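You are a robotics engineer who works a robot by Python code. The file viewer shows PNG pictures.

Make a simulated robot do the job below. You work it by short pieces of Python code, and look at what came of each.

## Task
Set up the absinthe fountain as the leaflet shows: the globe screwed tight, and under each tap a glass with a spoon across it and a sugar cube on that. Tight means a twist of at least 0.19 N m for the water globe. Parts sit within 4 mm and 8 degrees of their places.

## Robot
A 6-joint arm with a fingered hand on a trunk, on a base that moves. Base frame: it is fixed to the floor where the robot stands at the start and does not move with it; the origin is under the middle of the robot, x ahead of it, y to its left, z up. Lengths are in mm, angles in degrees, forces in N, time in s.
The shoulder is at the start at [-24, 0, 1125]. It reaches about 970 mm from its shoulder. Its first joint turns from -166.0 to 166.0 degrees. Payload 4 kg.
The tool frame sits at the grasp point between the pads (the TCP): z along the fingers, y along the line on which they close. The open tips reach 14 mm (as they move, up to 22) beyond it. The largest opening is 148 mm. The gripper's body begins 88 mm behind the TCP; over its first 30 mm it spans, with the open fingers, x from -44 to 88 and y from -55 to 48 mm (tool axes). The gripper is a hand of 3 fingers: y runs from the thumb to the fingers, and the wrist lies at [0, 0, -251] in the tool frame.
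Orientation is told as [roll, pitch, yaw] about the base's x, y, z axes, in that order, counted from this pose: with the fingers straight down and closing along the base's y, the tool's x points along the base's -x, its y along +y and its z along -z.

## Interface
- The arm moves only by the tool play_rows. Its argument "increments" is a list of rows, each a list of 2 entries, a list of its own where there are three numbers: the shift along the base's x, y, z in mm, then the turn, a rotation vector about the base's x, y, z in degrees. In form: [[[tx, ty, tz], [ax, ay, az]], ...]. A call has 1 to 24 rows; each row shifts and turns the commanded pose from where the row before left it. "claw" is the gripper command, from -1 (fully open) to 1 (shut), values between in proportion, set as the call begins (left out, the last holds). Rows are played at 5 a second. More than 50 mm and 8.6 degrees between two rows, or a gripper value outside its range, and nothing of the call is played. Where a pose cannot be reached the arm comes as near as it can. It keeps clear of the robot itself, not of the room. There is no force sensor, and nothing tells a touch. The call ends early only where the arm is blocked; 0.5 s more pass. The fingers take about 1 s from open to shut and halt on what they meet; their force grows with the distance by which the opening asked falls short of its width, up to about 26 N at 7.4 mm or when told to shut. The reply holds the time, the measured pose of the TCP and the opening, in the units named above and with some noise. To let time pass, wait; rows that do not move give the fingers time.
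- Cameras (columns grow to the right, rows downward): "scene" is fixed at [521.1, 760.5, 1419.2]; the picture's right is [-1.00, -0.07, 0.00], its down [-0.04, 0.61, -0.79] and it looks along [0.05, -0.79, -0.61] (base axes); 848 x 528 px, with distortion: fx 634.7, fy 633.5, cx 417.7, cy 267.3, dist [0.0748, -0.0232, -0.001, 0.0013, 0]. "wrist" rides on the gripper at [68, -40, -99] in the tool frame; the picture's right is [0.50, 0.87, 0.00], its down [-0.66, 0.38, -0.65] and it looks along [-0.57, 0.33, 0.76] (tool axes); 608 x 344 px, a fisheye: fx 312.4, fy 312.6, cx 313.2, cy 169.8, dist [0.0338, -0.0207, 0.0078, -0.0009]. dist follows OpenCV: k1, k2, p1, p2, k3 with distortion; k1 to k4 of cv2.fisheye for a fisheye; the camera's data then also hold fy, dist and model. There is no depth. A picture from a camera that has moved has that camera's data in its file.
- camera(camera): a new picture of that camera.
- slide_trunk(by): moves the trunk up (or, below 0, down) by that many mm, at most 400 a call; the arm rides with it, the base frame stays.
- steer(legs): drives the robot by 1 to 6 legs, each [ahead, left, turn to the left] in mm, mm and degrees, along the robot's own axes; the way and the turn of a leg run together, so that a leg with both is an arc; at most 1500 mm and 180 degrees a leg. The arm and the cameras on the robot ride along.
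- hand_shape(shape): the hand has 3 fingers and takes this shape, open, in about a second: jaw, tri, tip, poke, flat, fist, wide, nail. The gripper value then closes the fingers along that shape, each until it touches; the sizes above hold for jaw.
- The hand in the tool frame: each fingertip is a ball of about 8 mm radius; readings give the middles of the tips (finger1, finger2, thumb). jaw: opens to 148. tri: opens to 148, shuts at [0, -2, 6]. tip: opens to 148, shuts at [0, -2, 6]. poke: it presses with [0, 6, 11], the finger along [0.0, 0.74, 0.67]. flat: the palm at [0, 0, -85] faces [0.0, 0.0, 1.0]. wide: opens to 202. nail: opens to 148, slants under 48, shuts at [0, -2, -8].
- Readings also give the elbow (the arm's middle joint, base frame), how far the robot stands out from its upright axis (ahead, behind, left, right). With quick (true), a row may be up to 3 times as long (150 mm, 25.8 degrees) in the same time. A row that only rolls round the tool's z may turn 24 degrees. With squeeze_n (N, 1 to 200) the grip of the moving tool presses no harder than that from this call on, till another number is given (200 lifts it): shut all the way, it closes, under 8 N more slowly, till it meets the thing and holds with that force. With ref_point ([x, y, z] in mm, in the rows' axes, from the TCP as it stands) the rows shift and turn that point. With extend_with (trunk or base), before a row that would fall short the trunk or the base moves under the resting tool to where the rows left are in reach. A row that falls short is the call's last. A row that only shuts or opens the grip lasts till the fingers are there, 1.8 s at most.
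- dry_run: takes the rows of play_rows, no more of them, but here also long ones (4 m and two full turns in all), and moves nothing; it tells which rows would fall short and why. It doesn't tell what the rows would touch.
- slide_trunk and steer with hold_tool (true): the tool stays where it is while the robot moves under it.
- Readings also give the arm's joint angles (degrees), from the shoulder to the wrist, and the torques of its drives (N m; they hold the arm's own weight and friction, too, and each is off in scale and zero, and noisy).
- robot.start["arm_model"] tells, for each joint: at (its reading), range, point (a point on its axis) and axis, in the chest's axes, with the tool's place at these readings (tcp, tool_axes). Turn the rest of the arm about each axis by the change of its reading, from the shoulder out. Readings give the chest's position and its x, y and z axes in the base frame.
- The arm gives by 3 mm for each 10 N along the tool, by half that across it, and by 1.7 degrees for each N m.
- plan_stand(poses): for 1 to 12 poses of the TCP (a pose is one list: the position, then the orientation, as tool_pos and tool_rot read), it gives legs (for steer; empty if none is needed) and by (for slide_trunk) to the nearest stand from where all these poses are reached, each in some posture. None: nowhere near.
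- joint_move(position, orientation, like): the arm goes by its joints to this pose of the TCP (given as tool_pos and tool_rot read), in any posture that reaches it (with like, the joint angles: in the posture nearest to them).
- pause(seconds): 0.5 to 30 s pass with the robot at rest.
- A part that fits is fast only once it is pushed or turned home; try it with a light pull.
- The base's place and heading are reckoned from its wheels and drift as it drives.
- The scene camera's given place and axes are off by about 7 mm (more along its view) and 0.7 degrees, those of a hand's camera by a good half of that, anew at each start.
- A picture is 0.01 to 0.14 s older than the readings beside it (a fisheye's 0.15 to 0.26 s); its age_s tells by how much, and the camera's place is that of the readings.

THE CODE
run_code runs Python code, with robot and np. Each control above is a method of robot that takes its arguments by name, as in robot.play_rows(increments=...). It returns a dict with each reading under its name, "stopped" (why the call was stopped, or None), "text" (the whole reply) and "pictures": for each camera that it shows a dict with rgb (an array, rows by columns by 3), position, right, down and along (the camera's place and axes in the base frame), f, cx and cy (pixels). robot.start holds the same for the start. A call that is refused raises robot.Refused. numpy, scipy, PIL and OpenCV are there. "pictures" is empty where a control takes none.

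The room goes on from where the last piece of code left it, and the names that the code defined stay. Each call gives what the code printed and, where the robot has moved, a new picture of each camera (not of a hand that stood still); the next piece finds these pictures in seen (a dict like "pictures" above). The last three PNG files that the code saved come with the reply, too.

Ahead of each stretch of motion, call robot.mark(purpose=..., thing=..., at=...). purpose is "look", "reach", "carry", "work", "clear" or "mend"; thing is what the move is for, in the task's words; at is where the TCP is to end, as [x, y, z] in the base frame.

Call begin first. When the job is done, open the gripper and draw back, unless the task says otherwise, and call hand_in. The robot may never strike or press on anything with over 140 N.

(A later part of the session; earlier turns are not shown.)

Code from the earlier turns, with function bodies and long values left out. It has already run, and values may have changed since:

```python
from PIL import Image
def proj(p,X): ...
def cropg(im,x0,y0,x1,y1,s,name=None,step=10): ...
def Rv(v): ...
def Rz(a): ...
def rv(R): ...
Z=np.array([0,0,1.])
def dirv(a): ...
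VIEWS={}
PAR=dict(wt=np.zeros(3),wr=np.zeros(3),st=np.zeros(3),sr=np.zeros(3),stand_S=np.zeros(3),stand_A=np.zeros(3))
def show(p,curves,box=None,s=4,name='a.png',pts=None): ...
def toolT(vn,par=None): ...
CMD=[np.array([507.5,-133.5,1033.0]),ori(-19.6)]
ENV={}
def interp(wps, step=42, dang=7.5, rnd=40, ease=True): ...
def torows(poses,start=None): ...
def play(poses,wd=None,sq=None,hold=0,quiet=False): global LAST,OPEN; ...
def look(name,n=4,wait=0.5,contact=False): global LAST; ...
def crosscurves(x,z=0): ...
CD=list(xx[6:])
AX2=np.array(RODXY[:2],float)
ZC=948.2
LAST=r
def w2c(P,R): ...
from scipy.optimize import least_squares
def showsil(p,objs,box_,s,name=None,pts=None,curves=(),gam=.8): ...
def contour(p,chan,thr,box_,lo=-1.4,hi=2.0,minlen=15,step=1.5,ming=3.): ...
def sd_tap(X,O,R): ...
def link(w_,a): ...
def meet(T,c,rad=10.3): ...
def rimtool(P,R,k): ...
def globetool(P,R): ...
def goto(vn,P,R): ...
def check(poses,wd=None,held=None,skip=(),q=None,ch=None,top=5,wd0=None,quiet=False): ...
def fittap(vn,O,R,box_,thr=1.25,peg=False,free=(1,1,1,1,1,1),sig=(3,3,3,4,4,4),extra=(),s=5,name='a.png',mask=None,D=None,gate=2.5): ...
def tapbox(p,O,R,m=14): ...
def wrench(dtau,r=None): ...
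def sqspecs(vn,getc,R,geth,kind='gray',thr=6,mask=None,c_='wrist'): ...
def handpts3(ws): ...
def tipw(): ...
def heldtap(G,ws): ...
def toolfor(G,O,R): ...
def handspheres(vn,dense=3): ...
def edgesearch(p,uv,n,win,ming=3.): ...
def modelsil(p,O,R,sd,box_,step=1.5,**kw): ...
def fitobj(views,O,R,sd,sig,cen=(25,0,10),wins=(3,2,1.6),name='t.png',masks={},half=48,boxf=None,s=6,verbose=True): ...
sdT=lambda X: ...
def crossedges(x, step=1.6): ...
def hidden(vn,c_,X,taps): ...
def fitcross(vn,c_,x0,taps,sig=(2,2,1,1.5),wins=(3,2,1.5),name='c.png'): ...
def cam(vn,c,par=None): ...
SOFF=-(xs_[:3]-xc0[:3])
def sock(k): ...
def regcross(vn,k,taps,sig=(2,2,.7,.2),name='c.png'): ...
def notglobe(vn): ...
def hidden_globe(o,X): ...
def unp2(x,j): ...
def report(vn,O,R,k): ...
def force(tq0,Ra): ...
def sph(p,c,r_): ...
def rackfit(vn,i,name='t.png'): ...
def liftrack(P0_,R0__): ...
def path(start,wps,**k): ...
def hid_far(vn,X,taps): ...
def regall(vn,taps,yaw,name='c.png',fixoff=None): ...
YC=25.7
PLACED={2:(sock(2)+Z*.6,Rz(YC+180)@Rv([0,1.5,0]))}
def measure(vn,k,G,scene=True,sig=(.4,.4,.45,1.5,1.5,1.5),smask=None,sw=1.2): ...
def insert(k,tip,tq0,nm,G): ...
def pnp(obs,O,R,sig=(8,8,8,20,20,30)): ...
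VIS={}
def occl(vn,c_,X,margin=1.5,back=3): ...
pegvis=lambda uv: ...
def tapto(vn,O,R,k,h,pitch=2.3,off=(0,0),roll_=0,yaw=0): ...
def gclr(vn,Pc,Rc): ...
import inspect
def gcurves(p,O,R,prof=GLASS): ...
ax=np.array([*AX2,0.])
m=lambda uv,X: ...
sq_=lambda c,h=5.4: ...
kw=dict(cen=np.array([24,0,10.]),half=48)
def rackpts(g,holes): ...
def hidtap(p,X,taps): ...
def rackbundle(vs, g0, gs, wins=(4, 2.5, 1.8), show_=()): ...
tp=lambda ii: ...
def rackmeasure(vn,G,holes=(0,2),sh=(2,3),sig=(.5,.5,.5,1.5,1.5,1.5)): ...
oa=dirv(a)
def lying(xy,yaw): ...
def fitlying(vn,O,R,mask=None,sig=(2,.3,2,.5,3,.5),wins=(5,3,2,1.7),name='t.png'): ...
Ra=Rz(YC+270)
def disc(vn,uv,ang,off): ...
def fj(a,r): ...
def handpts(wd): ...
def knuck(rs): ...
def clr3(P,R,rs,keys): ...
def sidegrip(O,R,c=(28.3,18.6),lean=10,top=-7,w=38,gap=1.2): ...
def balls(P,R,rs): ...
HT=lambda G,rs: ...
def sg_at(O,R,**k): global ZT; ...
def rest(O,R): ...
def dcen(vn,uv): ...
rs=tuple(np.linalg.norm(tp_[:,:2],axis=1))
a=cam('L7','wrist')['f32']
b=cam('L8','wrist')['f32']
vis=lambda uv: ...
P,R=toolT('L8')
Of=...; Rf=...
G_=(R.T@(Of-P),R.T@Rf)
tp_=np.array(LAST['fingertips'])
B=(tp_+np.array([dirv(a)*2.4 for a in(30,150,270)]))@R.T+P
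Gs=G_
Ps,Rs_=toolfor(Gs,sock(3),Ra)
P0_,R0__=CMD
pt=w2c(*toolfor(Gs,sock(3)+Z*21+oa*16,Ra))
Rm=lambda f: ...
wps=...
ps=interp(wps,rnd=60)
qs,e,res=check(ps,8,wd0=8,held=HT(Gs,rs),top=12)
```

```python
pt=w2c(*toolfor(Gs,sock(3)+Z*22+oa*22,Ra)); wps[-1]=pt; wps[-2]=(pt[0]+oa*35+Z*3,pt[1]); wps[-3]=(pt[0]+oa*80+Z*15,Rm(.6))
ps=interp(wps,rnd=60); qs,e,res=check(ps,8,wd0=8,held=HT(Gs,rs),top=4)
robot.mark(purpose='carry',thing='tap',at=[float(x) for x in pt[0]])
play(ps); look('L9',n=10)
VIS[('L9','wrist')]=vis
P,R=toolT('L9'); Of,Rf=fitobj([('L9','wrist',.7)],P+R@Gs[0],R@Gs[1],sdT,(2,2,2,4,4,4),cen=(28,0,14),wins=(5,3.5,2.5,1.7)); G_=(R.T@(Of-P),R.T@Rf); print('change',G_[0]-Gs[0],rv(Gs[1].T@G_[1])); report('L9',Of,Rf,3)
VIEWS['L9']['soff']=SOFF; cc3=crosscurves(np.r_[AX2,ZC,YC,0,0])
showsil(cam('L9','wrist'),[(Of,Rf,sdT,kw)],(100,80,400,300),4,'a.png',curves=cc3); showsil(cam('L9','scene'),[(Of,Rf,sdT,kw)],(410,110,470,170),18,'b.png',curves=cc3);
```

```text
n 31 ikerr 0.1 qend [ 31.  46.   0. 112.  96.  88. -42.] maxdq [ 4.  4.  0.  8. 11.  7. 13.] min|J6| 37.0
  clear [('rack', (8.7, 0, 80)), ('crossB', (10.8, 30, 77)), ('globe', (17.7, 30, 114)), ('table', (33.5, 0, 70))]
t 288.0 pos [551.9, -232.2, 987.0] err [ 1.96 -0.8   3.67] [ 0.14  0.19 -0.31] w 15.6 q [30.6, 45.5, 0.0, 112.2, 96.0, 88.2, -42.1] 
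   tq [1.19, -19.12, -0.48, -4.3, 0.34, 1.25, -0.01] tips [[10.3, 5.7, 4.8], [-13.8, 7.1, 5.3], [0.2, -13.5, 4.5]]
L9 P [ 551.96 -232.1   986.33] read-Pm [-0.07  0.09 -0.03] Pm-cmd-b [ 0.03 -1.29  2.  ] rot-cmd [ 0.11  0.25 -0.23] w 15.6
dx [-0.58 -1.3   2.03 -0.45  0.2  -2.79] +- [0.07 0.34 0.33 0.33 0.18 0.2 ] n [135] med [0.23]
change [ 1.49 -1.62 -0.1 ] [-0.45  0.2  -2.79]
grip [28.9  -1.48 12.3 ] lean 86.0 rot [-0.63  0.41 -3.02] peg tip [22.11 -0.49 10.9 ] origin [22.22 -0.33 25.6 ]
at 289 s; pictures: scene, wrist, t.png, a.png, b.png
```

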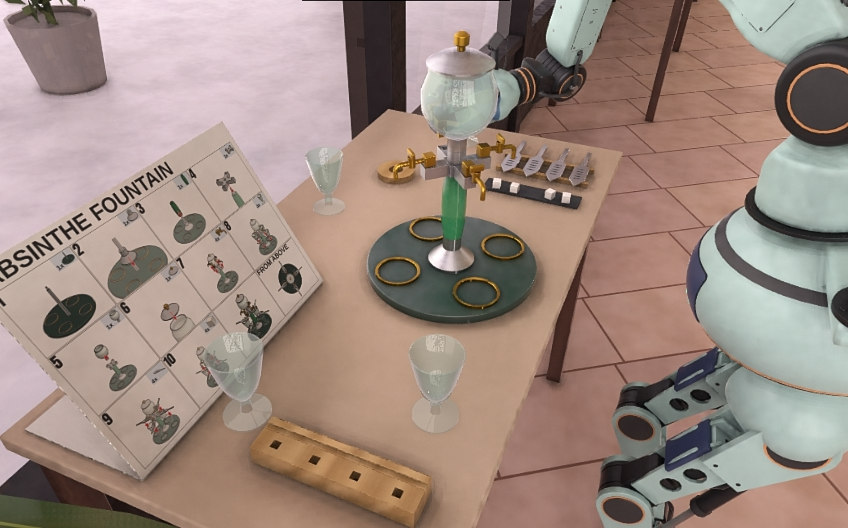

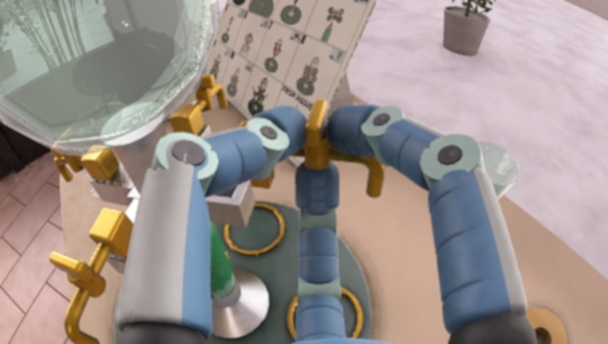

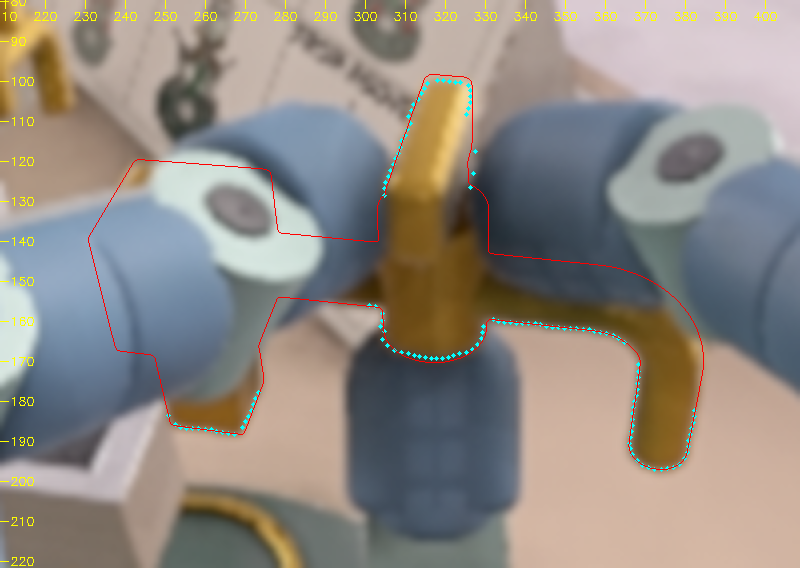

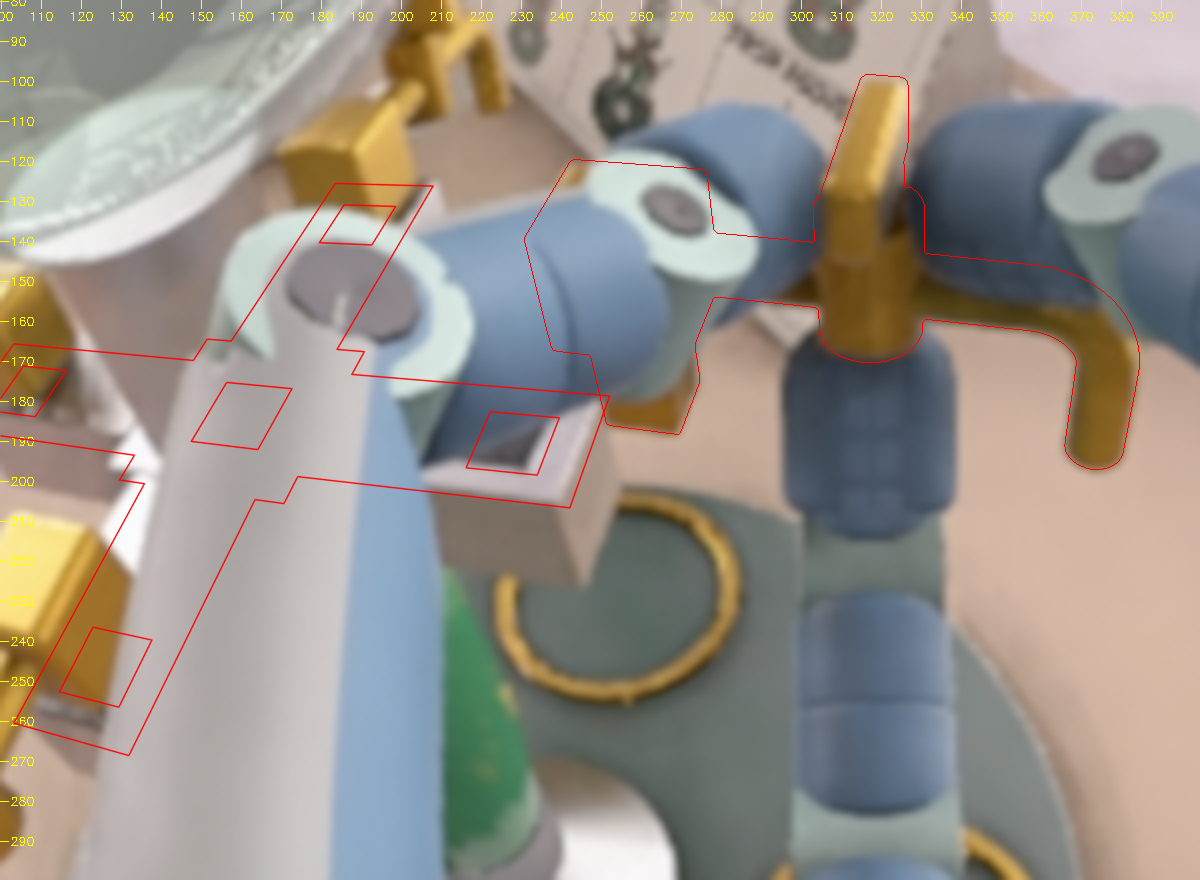

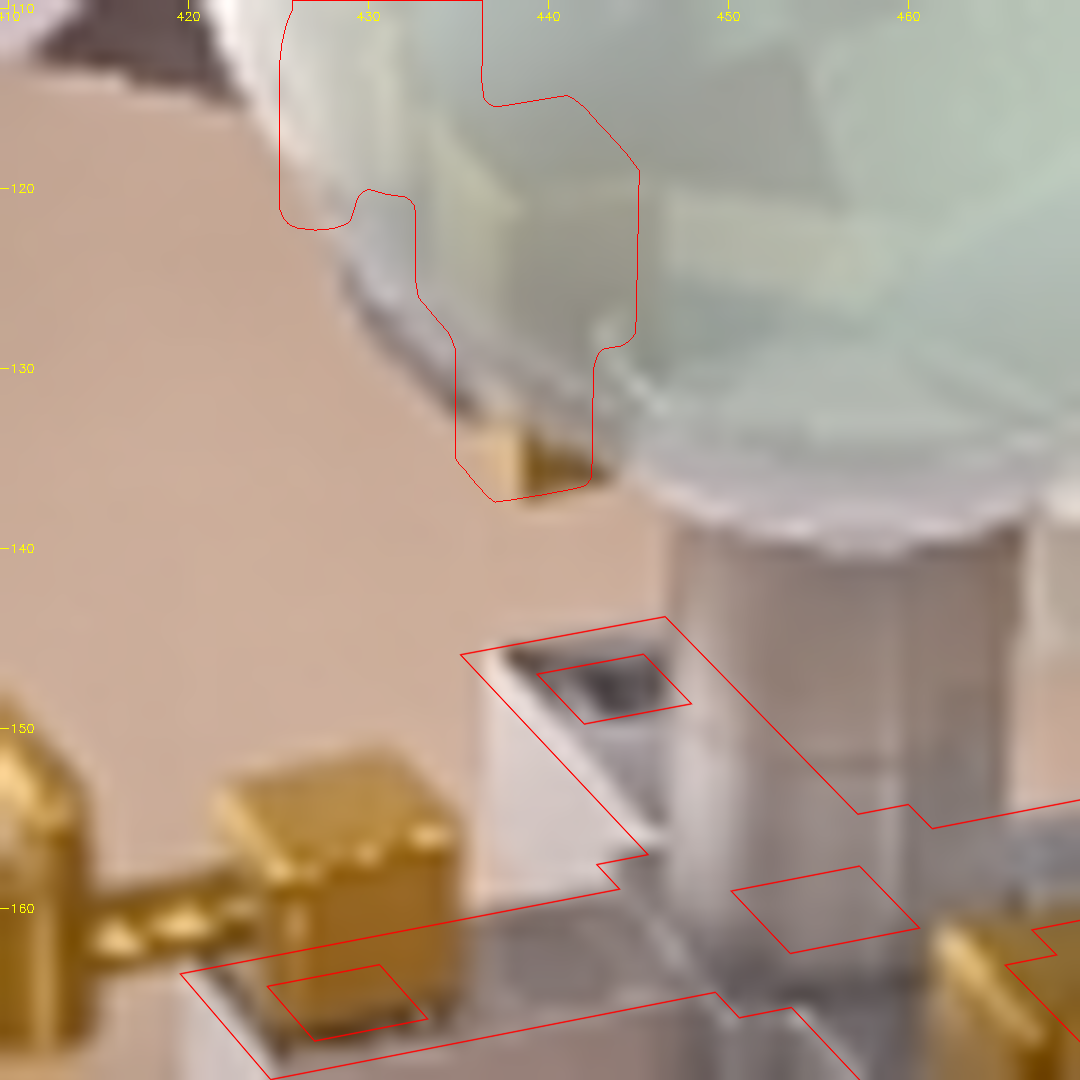

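```python
ims=[show(dict(cam(v,'scene'),position=cam('L9','scene')['position']),cc3,(405,135,505,205),9,None) for v in ('J8','K1','L9')]
Image.fromarray(np.vstack(ims)).save('a.png')
```

```text
at 289 s; pictures: a.png
```

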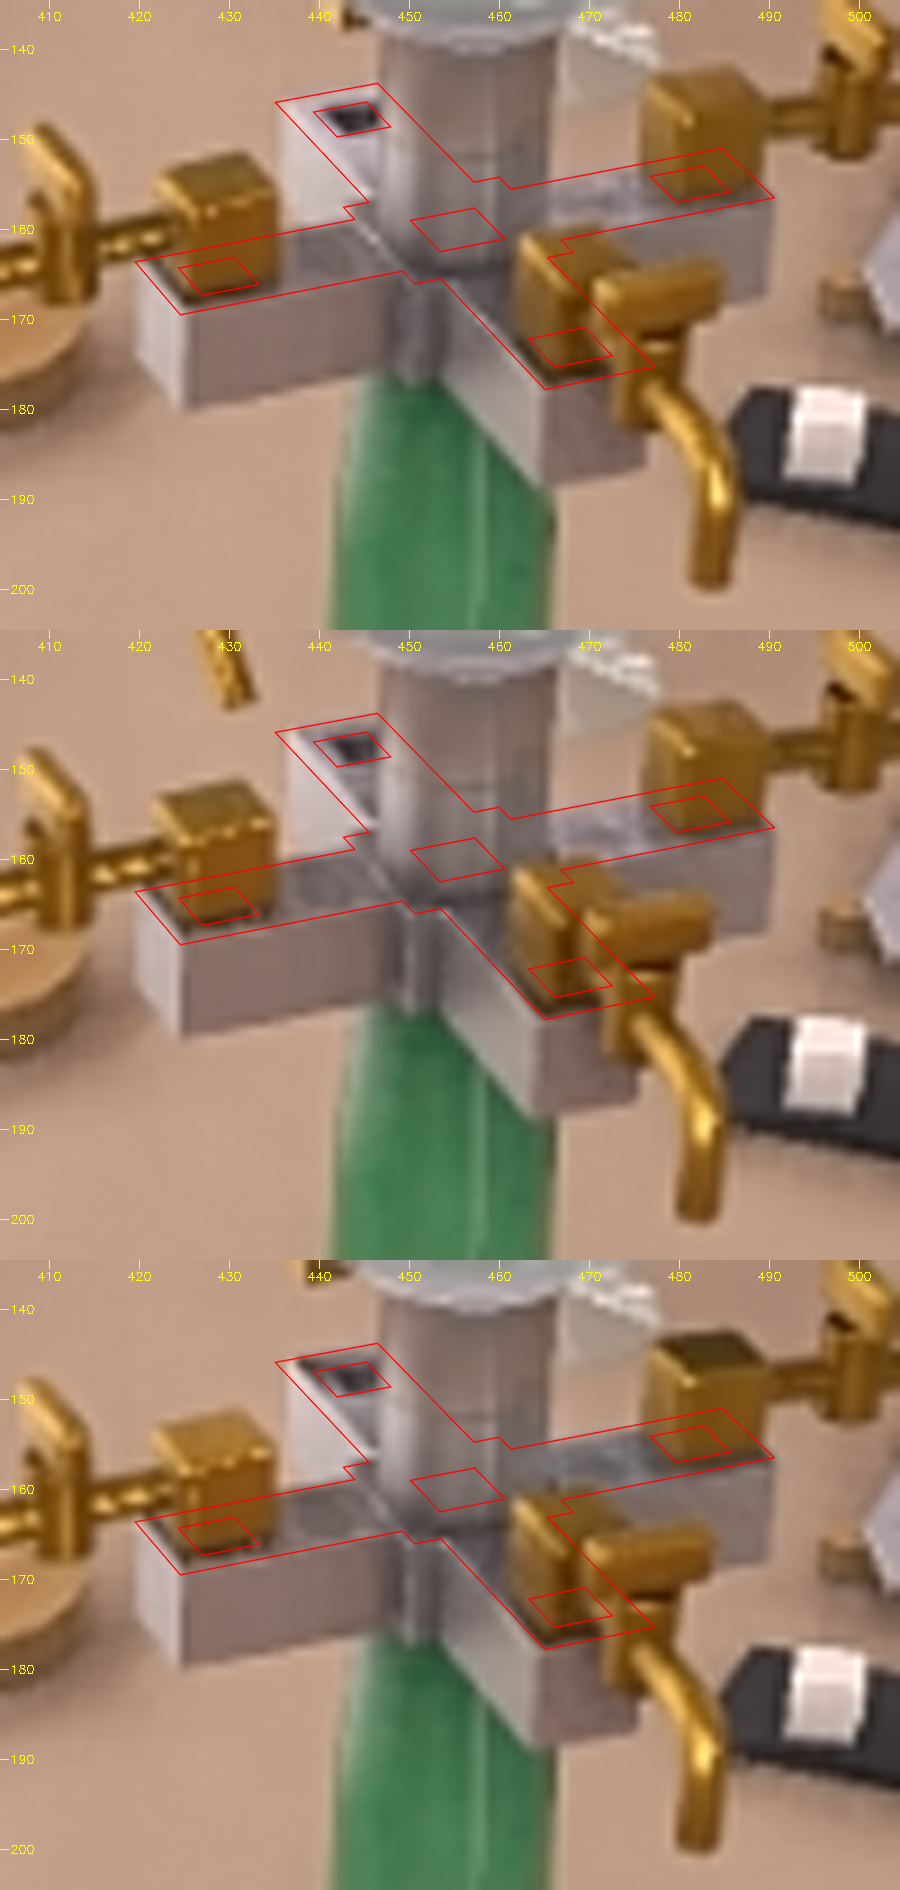

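```python
for v in ('J8','K1','L9'):
    VIEWS[v]['soff']=SOFF; x=fitcross(v,'scene',np.r_[AX2,ZC,YC-(0 if v=='J8' else 1.2)],list(PLACED.values()),sig=(.3,.3,.3,1.5),name=None); print(v,x)
```

```text
J8 scene cross [-0.95 -0.25  0.39 -1.01] +- [0.17 0.27 0.17 0.25] 116 0.29
J8 [ 516.64 -139.71  948.59   24.69]
K1 scene cross [-0.99 -0.23  0.37 -0.76] +- [0.16 0.27 0.17 0.23] 123 0.23
K1 [ 516.6  -139.7   948.57   23.74]
L9 scene cross [-0.95 -0.23  0.36 -0.73] +- [0.15 0.27 0.17 0.22] 127 0.23
L9 [ 516.64 -139.7   948.56   23.77]
at 289 s; pictures: none, as the robot has not moved
```

```python
print(CD); YC=24.0
for k in (0,1,2): PLACED[k]=(sock(k)+Z*.5,Rz(YC+90*k)@Rv([0,1.5,0])); ENV['t%d'%k]=(sd_tap,*PLACED[k])
for kk,a_ in (('crossA',YC),('crossB',YC-90)): ENV[kk]=(ENV[kk][0],ENV[kk][1],Rz(a_),ENV[kk][3])
Ra=Rz(YC+270); oa=dirv(YC+270)
def armedges(yaw,Hh=19.4):
    X,T_,K=crossedges(np.r_[AX2,ZC,yaw],step=1.0); L,Wd=CD[:2]; c0=np.array([*AX2,ZC]); Xs=[X];Ts=[T_];Ks=[K]
    for k in range(4):
        Rk=Rz(yaw+90*k)
        for a_,b_,tag in [((L,s*Wd,-2),(L,s*Wd,-Hh+2),2) for s in(1,-1)]+[((L,-Wd+2,-Hh),(L,Wd-2,-Hh),3)]+[((24,s*Wd,-Hh),(L-2,s*Wd,-Hh),3) for s in(1,-1)]:
            a_=np.array(a_,float);b_=np.array(b_,float); n=int(np.linalg.norm(b_-a_)/1.3); t=np.linspace(0,1,n)[:,None]
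            Xs.append((a_+t*(b_-a_))@Rk.T+c0); Ts.append(np.tile((b_-a_)@Rk.T/np.linalg.norm(b_-a_),(n,1))); Ks.append(np.tile([k,tag],(n,1)))
    return np.vstack(Xs),np.vstack(Ts),np.vstack(Ks)
def selfhid(o_,X,yaw,Hh=19.4):
    d=o_-X; d/=np.linalg.norm(d,axis=1)[:,None]; Y=(X[:,None]+d[:,None]*np.arange(1.5,130,1.)[None,:,None]-np.array([*AX2,ZC]))@Rz(yaw); L,Wd=CD[:2]; ax_,ay=np.abs(Y[...,0]),np.abs(Y[...,1]); m=.25
    ins=(Y[...,2]<-m)&(Y[...,2]>-Hh+m)&(((ax_<L-m)&(ay<Wd-m))|((ay<L-m)&(ax_<Wd-m))|(np.maximum(ax_,ay)<CD[2]))
    return ins.any(1)
def regarm(vn,c_,taps,wo=.35,sig=(2,2,2,.6),wins=(4,2.5,1.6),box_=None,name=None,mask=None):
    if c_=='wrist': PAR['e_'+vn]=np.zeros(6)
    else: VIEWS[vn]['soff']=SOFF
    p=cam(vn,c_); x=np.zeros(4); sg=np.array(sig,float); s3=sock(3)
    def pts(x): X,T_,K=armedges(YC); return (X-s3)@Rz(x[3]).T+s3-x[:3],T_,K
    for win in wins:
        X,T_,K=pts(x); uv=proj(p,X); tg=proj(p,X+T_*.1)-uv; tg/=np.linalg.norm(tg,axis=1)[:,None]; n=np.c_[-tg[:,1],tg[:,0]]
        u2,ok=edgesearch(p,uv,n,win if c_=='wrist' else max(1.2,win*.5),6); ok&=~hidden(vn,c_,X,taps)&~selfhid(p['position']+x[:3],X+x[:3],YC); fs=.2*win+.05
        if c_=='scene': ok&=K[:,1]!=1
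        if mask: ok&=mask(uv)
        wt=np.where(K[:,0]==3,1,wo)[ok]; res=lambda x:((proj(p,pts(x)[0])-u2)*n).sum(1)[ok]
        f_=lambda x:np.r_[np.sign(res(x))*fs*np.sqrt(np.log1p((res(x)/fs)**2))*2*wt,x/sg]
        sol=least_squares(f_,x,x_scale=sg,max_nfev=15); x=sol.x
    print(vn,c_,'off',x[:3]@Ra,'yaw',x[3].round(2),'+-',np.sqrt(np.diag(np.linalg.inv(sol.jac.T@sol.jac))),(ok&(K[:,0]==3)).sum(),ok.sum(),np.median(np.abs(res(x))).round(2))
    if name: X,T_,K=pts(x); vis_=~selfhid(p['position']+x[:3],X+x[:3],YC); show(p,[np.array([a-t*.5,a+t*.5]) for a,t in zip(X[vis_],T_[vis_])],box_,None,name,u2[ok])
    if c_=='wrist': PAR['e_'+vn][:3]=x[:3]
    else: VIEWS[vn]['soff']=SOFF+x[:3]
    return x
P,R=toolT('L9'); Gs=G_; tl=[(P+R@Gs[0],R@Gs[1])]+list(PLACED.values())
regarm('L9','wrist',tl,box_=(80,110,300,300),name='a.png'); regarm('L9','scene',tl,box_=(410,125,500,195),name='b.png',sig=(1,1,1,.5))
P,R=toolT('L9'); VIS[('L9','scene')]=lambda uv:uv[:,1]>0
Of,Rf=fitobj([('L9','wrist',.7),('L9','scene',1.5)],P+R@Gs[0],R@Gs[1],sdT,(1,1,1,2,2,2),cen=(28,0,14),wins=(3,2.5,1.7),masks={('L9','scene'):lambda uv,X:(uv[:,1]>135.3)&(uv[:,0]>438.5)&(uv[:,0]<443)}); report('L9',Of,Rf,3)
```

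```text
[np.float64(56.311101709660036), np.float64(10.095532794510877), np.float64(14.999999989063737), np.float64(6.144810973914649), np.float64(5.238568254488876)]
L9 wrist off [ 1.29 -1.57 -0.76] yaw -0.48 +- [0.2  0.32 0.43 0.13] 90 164 0.25
L9 scene off [ 0.3   1.37 -0.23] yaw -0.25 +- [0.18 0.88 0.48 0.22] 59 315 0.19
dx [-0.02  0.1  -0.11  0.01 -0.08 -0.04] +- [0.06 0.23 0.21 0.34 0.15 0.21] n [134, 4] med [0.2, 0.1]
grip [28.92 -1.57 12.4 ] lean 86.0 rot [-0.63  0.32 -1.35] peg tip [23.41  0.05  9.99] origin [23.49  0.21 24.69]
at 289 s; pictures: a.png, b.png, t.png
```

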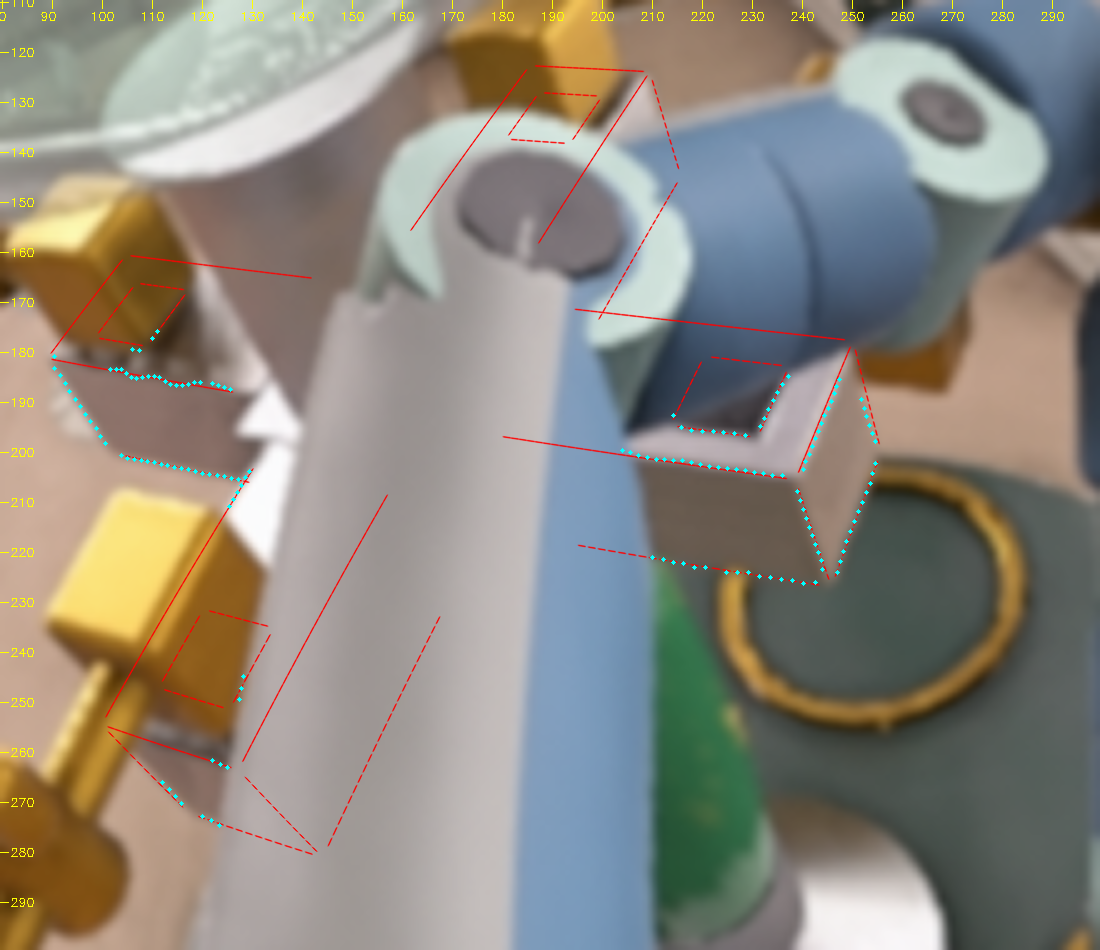

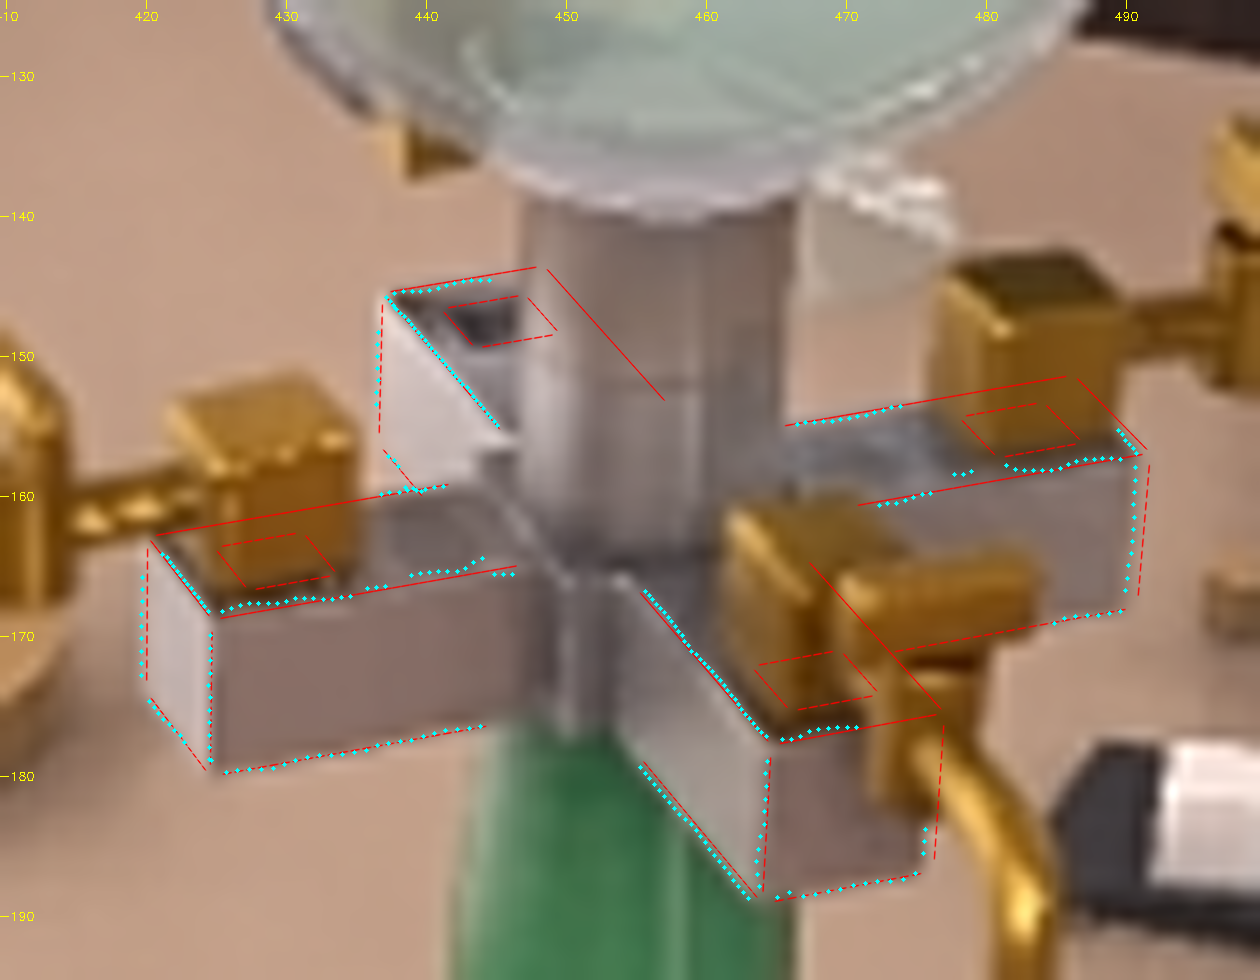

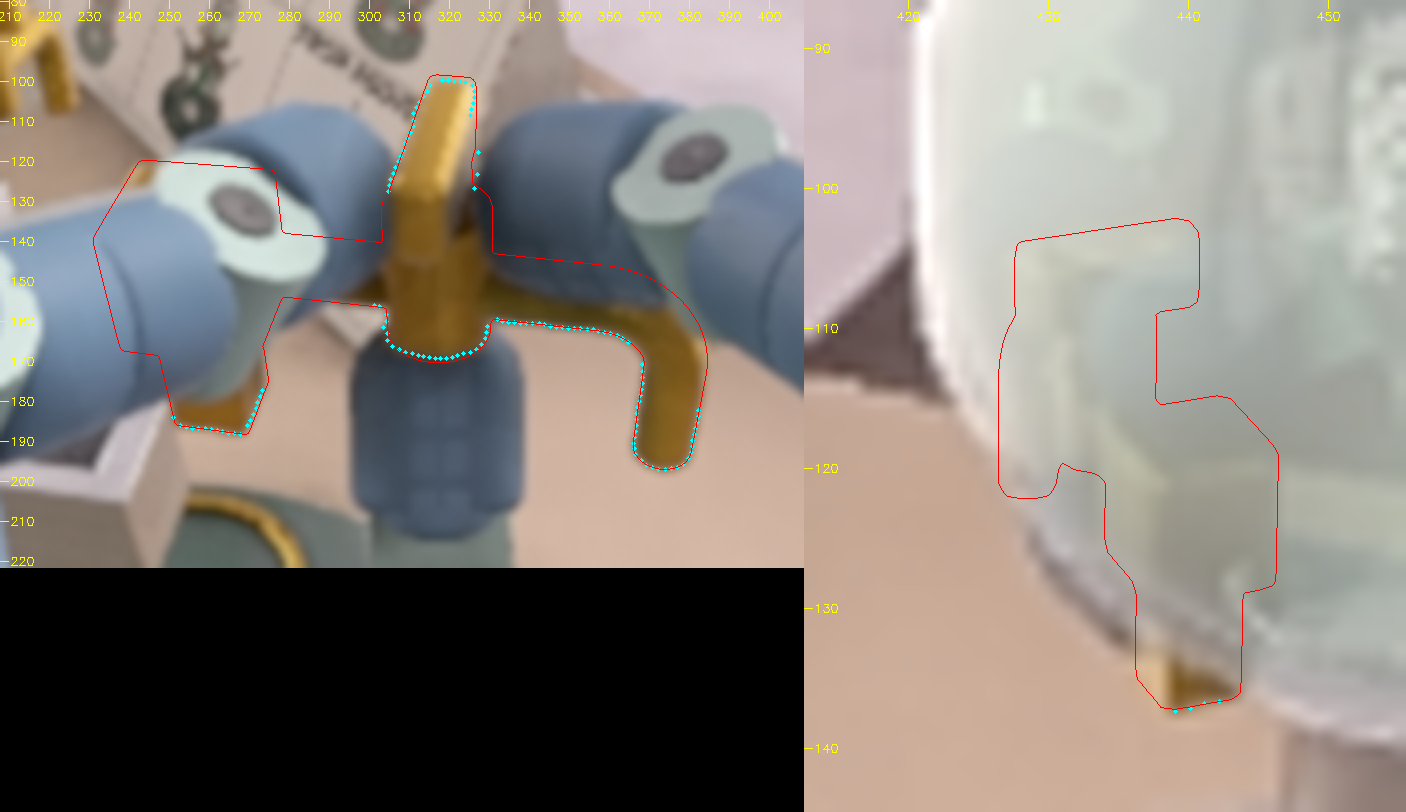

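```python
Gs=(R.T@(Of-P),R.T@Rf); rs=tuple(np.linalg.norm(np.array(LAST['fingertips'])[:,:2],axis=1))
pt=tapto('L9',Of,Rf,3,3.0,pitch=1.,off=(0,.4),yaw=-.3)
Ps,Rs_=toolfor(Gs,sock(3),Ra@Rv([0,1,0])); print('globe',[clr3(Ps+Z*h,Rs_,rs,['globe'])['globe'][0] for h in (0,15,18,20)],clr3(Ps,Rs_,rs,['crossB','t2']))
ps=interp([(pt[0]+oa*8+Z*1.2,pt[1]),pt],step=9); print([(p_[0]-pt[0])@Ra for p_ in ps])
robot.mark(purpose='carry',thing='tap',at=[float(x) for x in pt[0]])
play(ps); look('L10',n=10,wait=0); tq0=np.array(LAST['joint torques'])
def sidemeasure(vn,G,vmin=140.,sw=1.5):
    P,R=toolT(vn); tl=[(P+R@G[0],R@G[1])]+list(PLACED.values()); VIS[(vn,'wrist')]=vis; VIS[(vn,'scene')]=lambda uv:uv[:,1]>0
    regarm(vn,'wrist',tl,box_=(130,130,330,260),name='a.png',mask=lambda uv:uv[:,0]>0); regarm(vn,'scene',tl,sig=(1,1,1,.5),name=None); P,R=toolT(vn)
    O_,R_=fitobj([(vn,'wrist',.7)],P+R@G[0],R@G[1],sdT,(.4,.4,.4,1.5,1.5,1.5),cen=(28,0,14),wins=(3,2.5,1.7),masks={(vn,'wrist'):lambda uv,X:(X[:,2]>ZC+.5)}); report(vn,O_,R_,3)
    e=lambda a,b:np.array([a,b],float)@R_.T+O_
    show(cam(vn,'scene'),[e([-4.96,4.96,-14.76],[-4.96,4.96,0]),e([4.96,4.96,-14.76],[4.96,4.96,0]),e([-4.96,4.96,-14.76],[4.96,4.96,-14.76]),e([-4.96,4.96,-14.76],[-4.96,-4.96,-14.76]),e([-8.43,7.67,0],[-8.43,7.67,17]),e([8.43,7.67,0],[8.43,7.67,17])]+crosscurves(np.r_[AX2,ZC,YC,0,0]),(428,124,458,160),30,'b.png')
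    return O_,R_,(R.T@(O_-P),R.T@R_)
Of,Rf,Gs=sidemeasure('L10',Gs)
```

```text
globe [17.8, 9.4, 8.5, 8.0] {'crossB': (7.0, 23), 't2': (22.6, 175)}
[array([18.84, -0.46,  5.72]), array([11.37, -0.14,  2.61]), array([ 3.6 , -0.  ,  0.54]), array([0., 0., 0.])]
t 289.7 pos [543.1, -209.6, 978.8] err [1.92 0.58 2.91] [ 0.1   0.59 -0.39] w 15.3 q [29.7, 46.0, 0.0, 115.2, 96.1, 88.9, -44.9] 
   tq [0.85, -18.99, 0.01, -3.6, 0.29, 1.27, -0.11] tips [[10.3, 5.7, 4.8], [-12.9, 6.8, 5.3], [0.2, -13.5, 4.5]]
L10 P [ 543.05 -210.09  978.15] read-Pm [0.11 0.53 0.38] Pm-cmd-b [-0.2  -0.15  0.93] rot-cmd [ 0.09  0.6  -0.41] w 15.3
L10 wrist off [-0.22 -0.58 -2.43] yaw -0.17 +- [0.3  0.31 0.51 0.17] 75 108 0.28
L10 scene off [ 0.26  1.2  -0.48] yaw -0.22 +- [0.19 0.88 0.49 0.22] 50 305 0.2
dx [ 0.02  0.17 -0.22 -0.08 -0.55 -0.63] +- [0.07 0.24 0.22 0.31 0.19 0.21] n [129] med [0.25]
grip [28.91 -1.73 12.6 ] lean 86.5 rot [-0.41  0.57 -1.12] peg tip [-2.05  1.95  0.11] origin [-1.9   2.05 14.81]
at 290 s; pictures: scene, wrist, a.png, t.png, b.png
```

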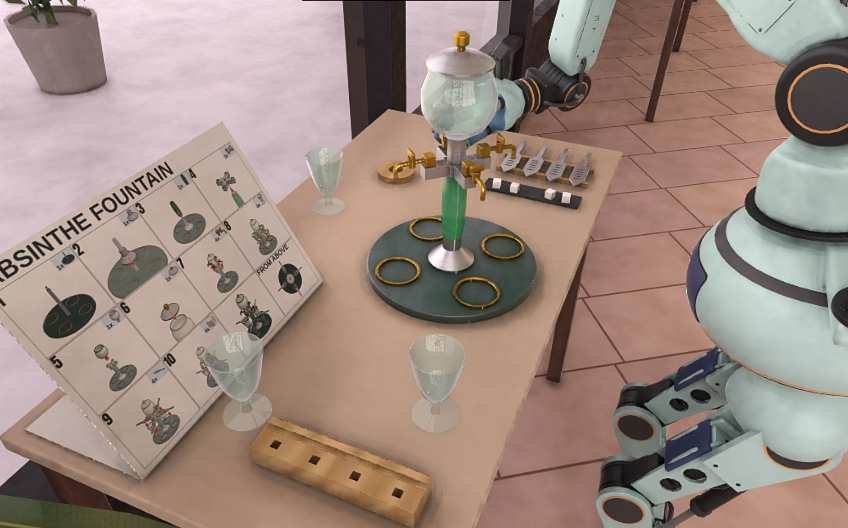

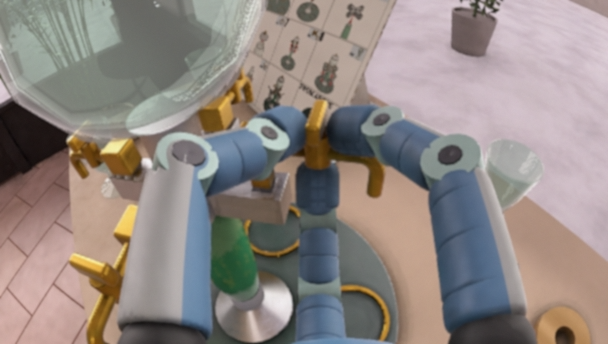

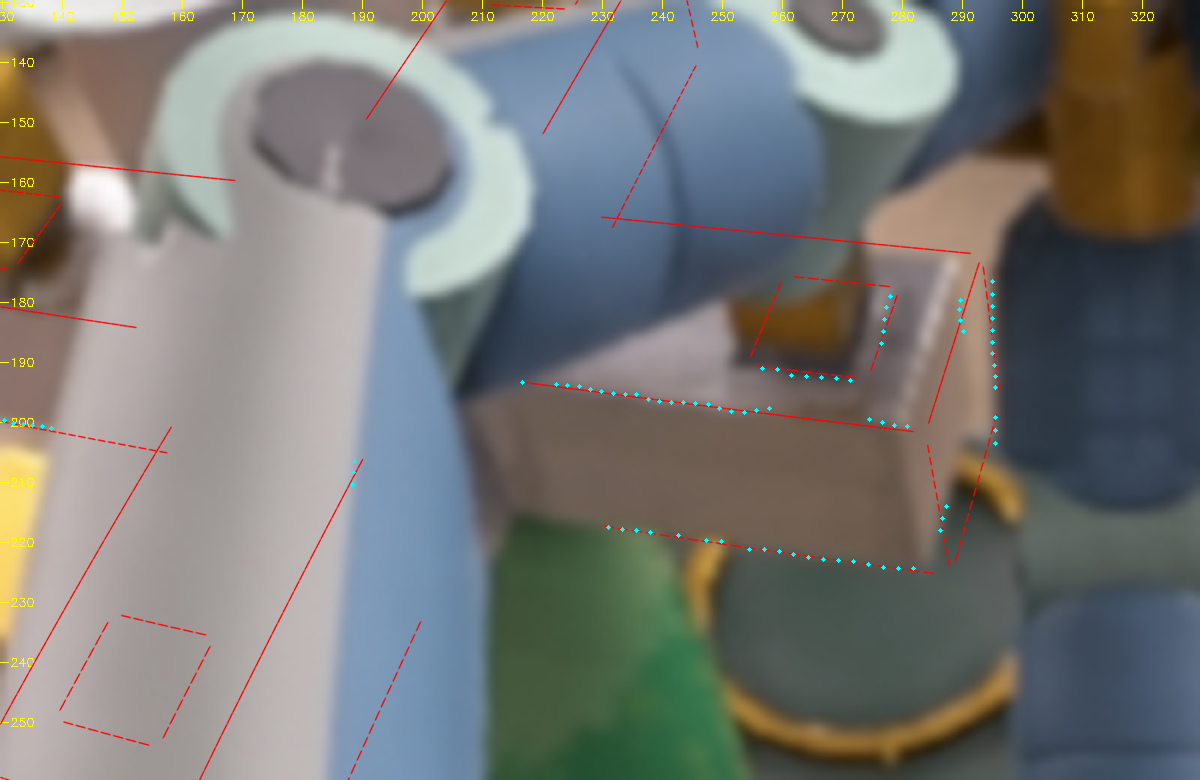

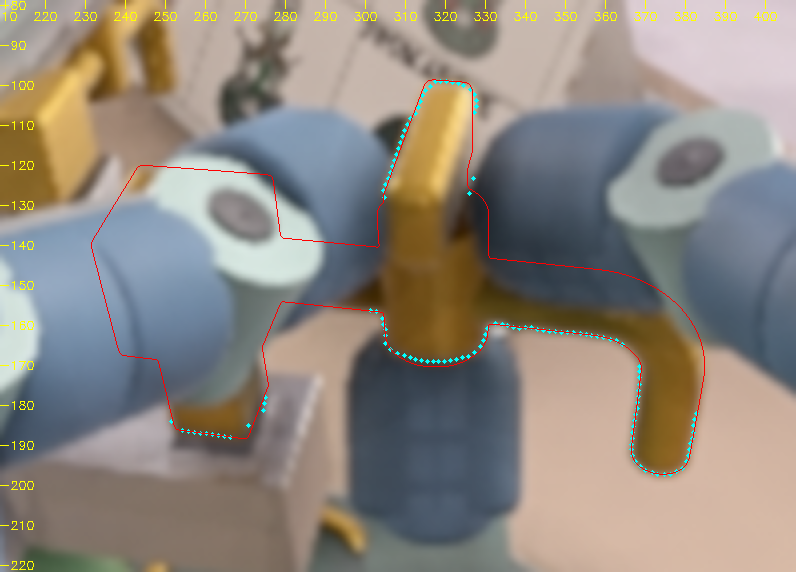

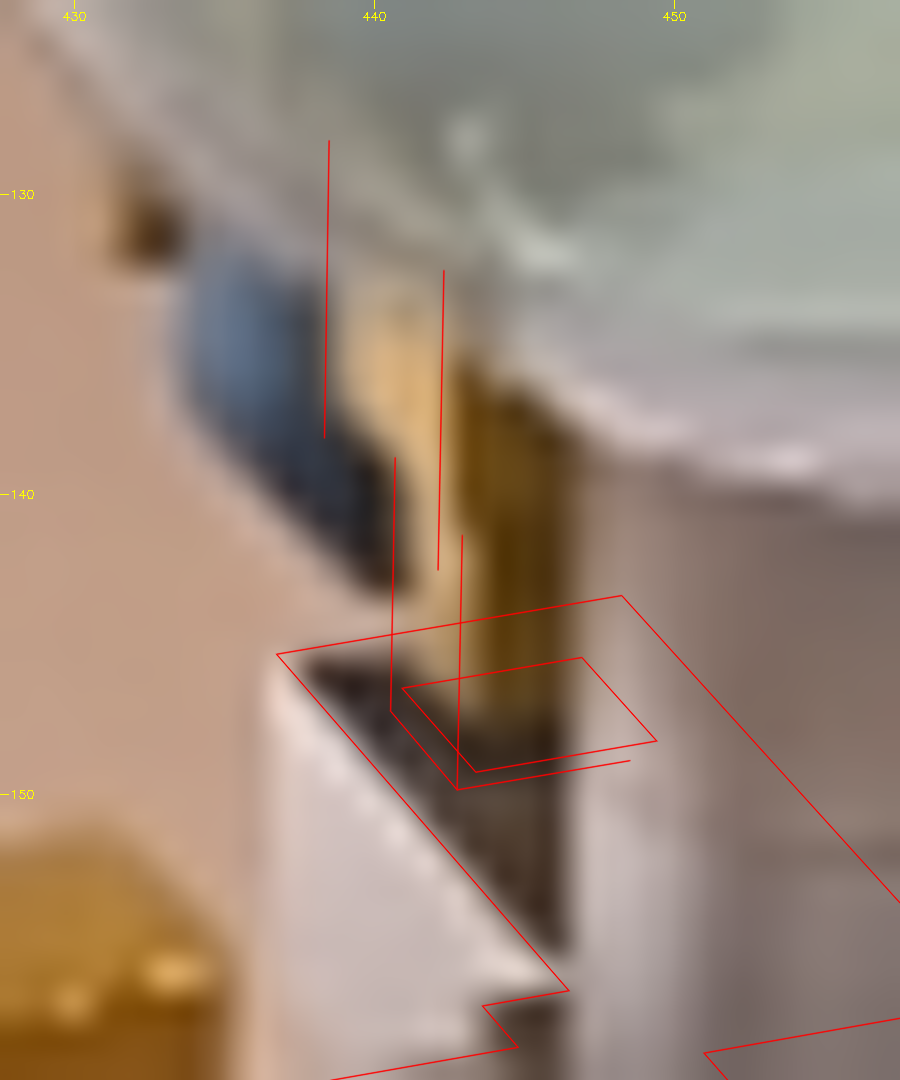

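```python
src=inspect.getsource(regarm).replace("name=None,mask=None):","name=None,mask=None,x0=None):").replace("x=np.zeros(4); sg","x=np.zeros(4) if x0 is None else np.array(x0,float); xi=x.copy(); sg").replace("*2*wt,x/sg]","*2*wt,(x-xi)/sg]"); exec(src)
def pegscene(vn,O,R,zmin=ZC+1):
    p=cam(vn,'scene'); S=[([-4.96,4.96,-14],[-4.96,4.96,-6]),([4.96,4.96,-8],[4.96,4.96,-2]),([-8.43,7.67,3],[-8.43,7.67,10]),([8.43,7.67,1.5],[8.43,7.67,5]),([-4.96,3,-14.76],[-4.96,-1,-14.76])]; out=[]
    for a_,b_ in S:
        t=np.linspace(0,1,5)[:,None]; Xl=np.array(a_)*(1-t)+np.array(b_)*t; X=Xl@R.T+O; uv=proj(p,X); tg=uv[-1]-uv[0]; tg/=np.linalg.norm(tg); n=np.tile([-tg[1],tg[0]],(5,1)); u2,ok=edgesearch(p,uv,n,1.6,6); ok&=(X[:,2]>zmin)&(uv[:,1]>133.5)
        out.append((Xl[ok],u2[ok],n[ok])); print('  scene edge',a_,((u2-uv)*n).sum(1)[ok].round(2),'n',n[0].round(1))
    return out
def sidemeasure(vn,G,x0):
    P,R=toolT(vn); tl=[(P+R@G[0],R@G[1])]+list(PLACED.values()); VIS[(vn,'wrist')]=vis
    xw=regarm(vn,'wrist',tl,box_=(180,140,320,240),name='a.png',mask=lambda uv:uv[:,0]<292,x0=x0,sig=(1,1,1,.3),wins=(3,2,1.5)); regarm(vn,'scene',tl,sig=(1,1,1,.5),name=None); P,R=toolT(vn)
    O_,R_=fitobj([(vn,'wrist',.7)],P+R@G[0],R@G[1],sdT,(.4,.4,.4,1.5,1.5,1.5),cen=(28,0,14),wins=(3,2.5,1.7),masks={(vn,'wrist'):lambda uv,X:(X[:,2]>ZC+.5)&((uv[:,0]>280)|(uv[:,0]<268))},name=None); report(vn,O_,R_,3)
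    e=lambda a,b:np.array([a,b],float)@R_.T+O_; pegscene(vn,O_,R_)
    show(cam(vn,'scene'),[e([-4.96,4.96,-14.76],[-4.96,4.96,0]),e([4.96,4.96,-14.76],[4.96,4.96,0]),e([-4.96,4.96,-14.76],[4.96,4.96,-14.76]),e([-4.96,4.96,-14.76],[-4.96,-4.96,-14.76]),e([-8.43,7.67,0],[-8.43,7.67,17]),e([8.43,7.67,0],[8.43,7.67,17])]+crosscurves(np.r_[AX2,ZC,YC,0,0]),(428,124,458,160),30,'b.png')
    showsil(cam(vn,'wrist'),[(O_,R_,sdT,kw)],(235,165,300,210),18,'t.png',curves=crosscurves(np.r_[AX2,ZC,YC,0,0]))
    return O_,R_,(R.T@(O_-P),R.T@R_),xw
Of,Rf,Gs2,xw=sidemeasure('L10',Gs,np.r_[Ra@[1.6,-1.5,-.8],-.35])
```

```text
L10 wrist off [ 2.36 -1.51 -1.13] yaw -0.35 +- [0.29 0.3  0.51 0.15] 78 106 0.25
L10 scene off [ 0.26  1.2  -0.48] yaw -0.22 +- [0.19 0.88 0.49 0.22] 50 305 0.2
dx [-0.01  0.17 -0.1  -0.28 -0.   -0.04] +- [0.07 0.25 0.23 0.32 0.19 0.21] n [127] med [0.24]
grip [28.92 -1.9  12.69] lean 86.5 rot [-0.69  0.57 -1.16] peg tip [0.53 1.07 1.32] origin [ 0.68  1.25 16.02]
  scene edge [-4.96, 4.96, -14] [-0.9  0.9  0.7  0.6  0.6] n [1. 0.]
  scene edge [4.96, 4.96, -8] [0.7 0.6 0.5 0.3 0. ] n [1. 0.]
  scene edge [-8.43, 7.67, 3] [0.6 0.5 0.5 0.4 0.4] n [1. 0.]
  scene edge [8.43, 7.67, 1.5] [0.5 0.4 0.4 0.4 0.4] n [1. 0.]
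  scene edge [-4.96, 3, -14.76] [-0.8 -0.6 -0.5  1.4  1.4] n [0.2 1. ]
at 290 s; pictures: a.png, b.png, t.png
```

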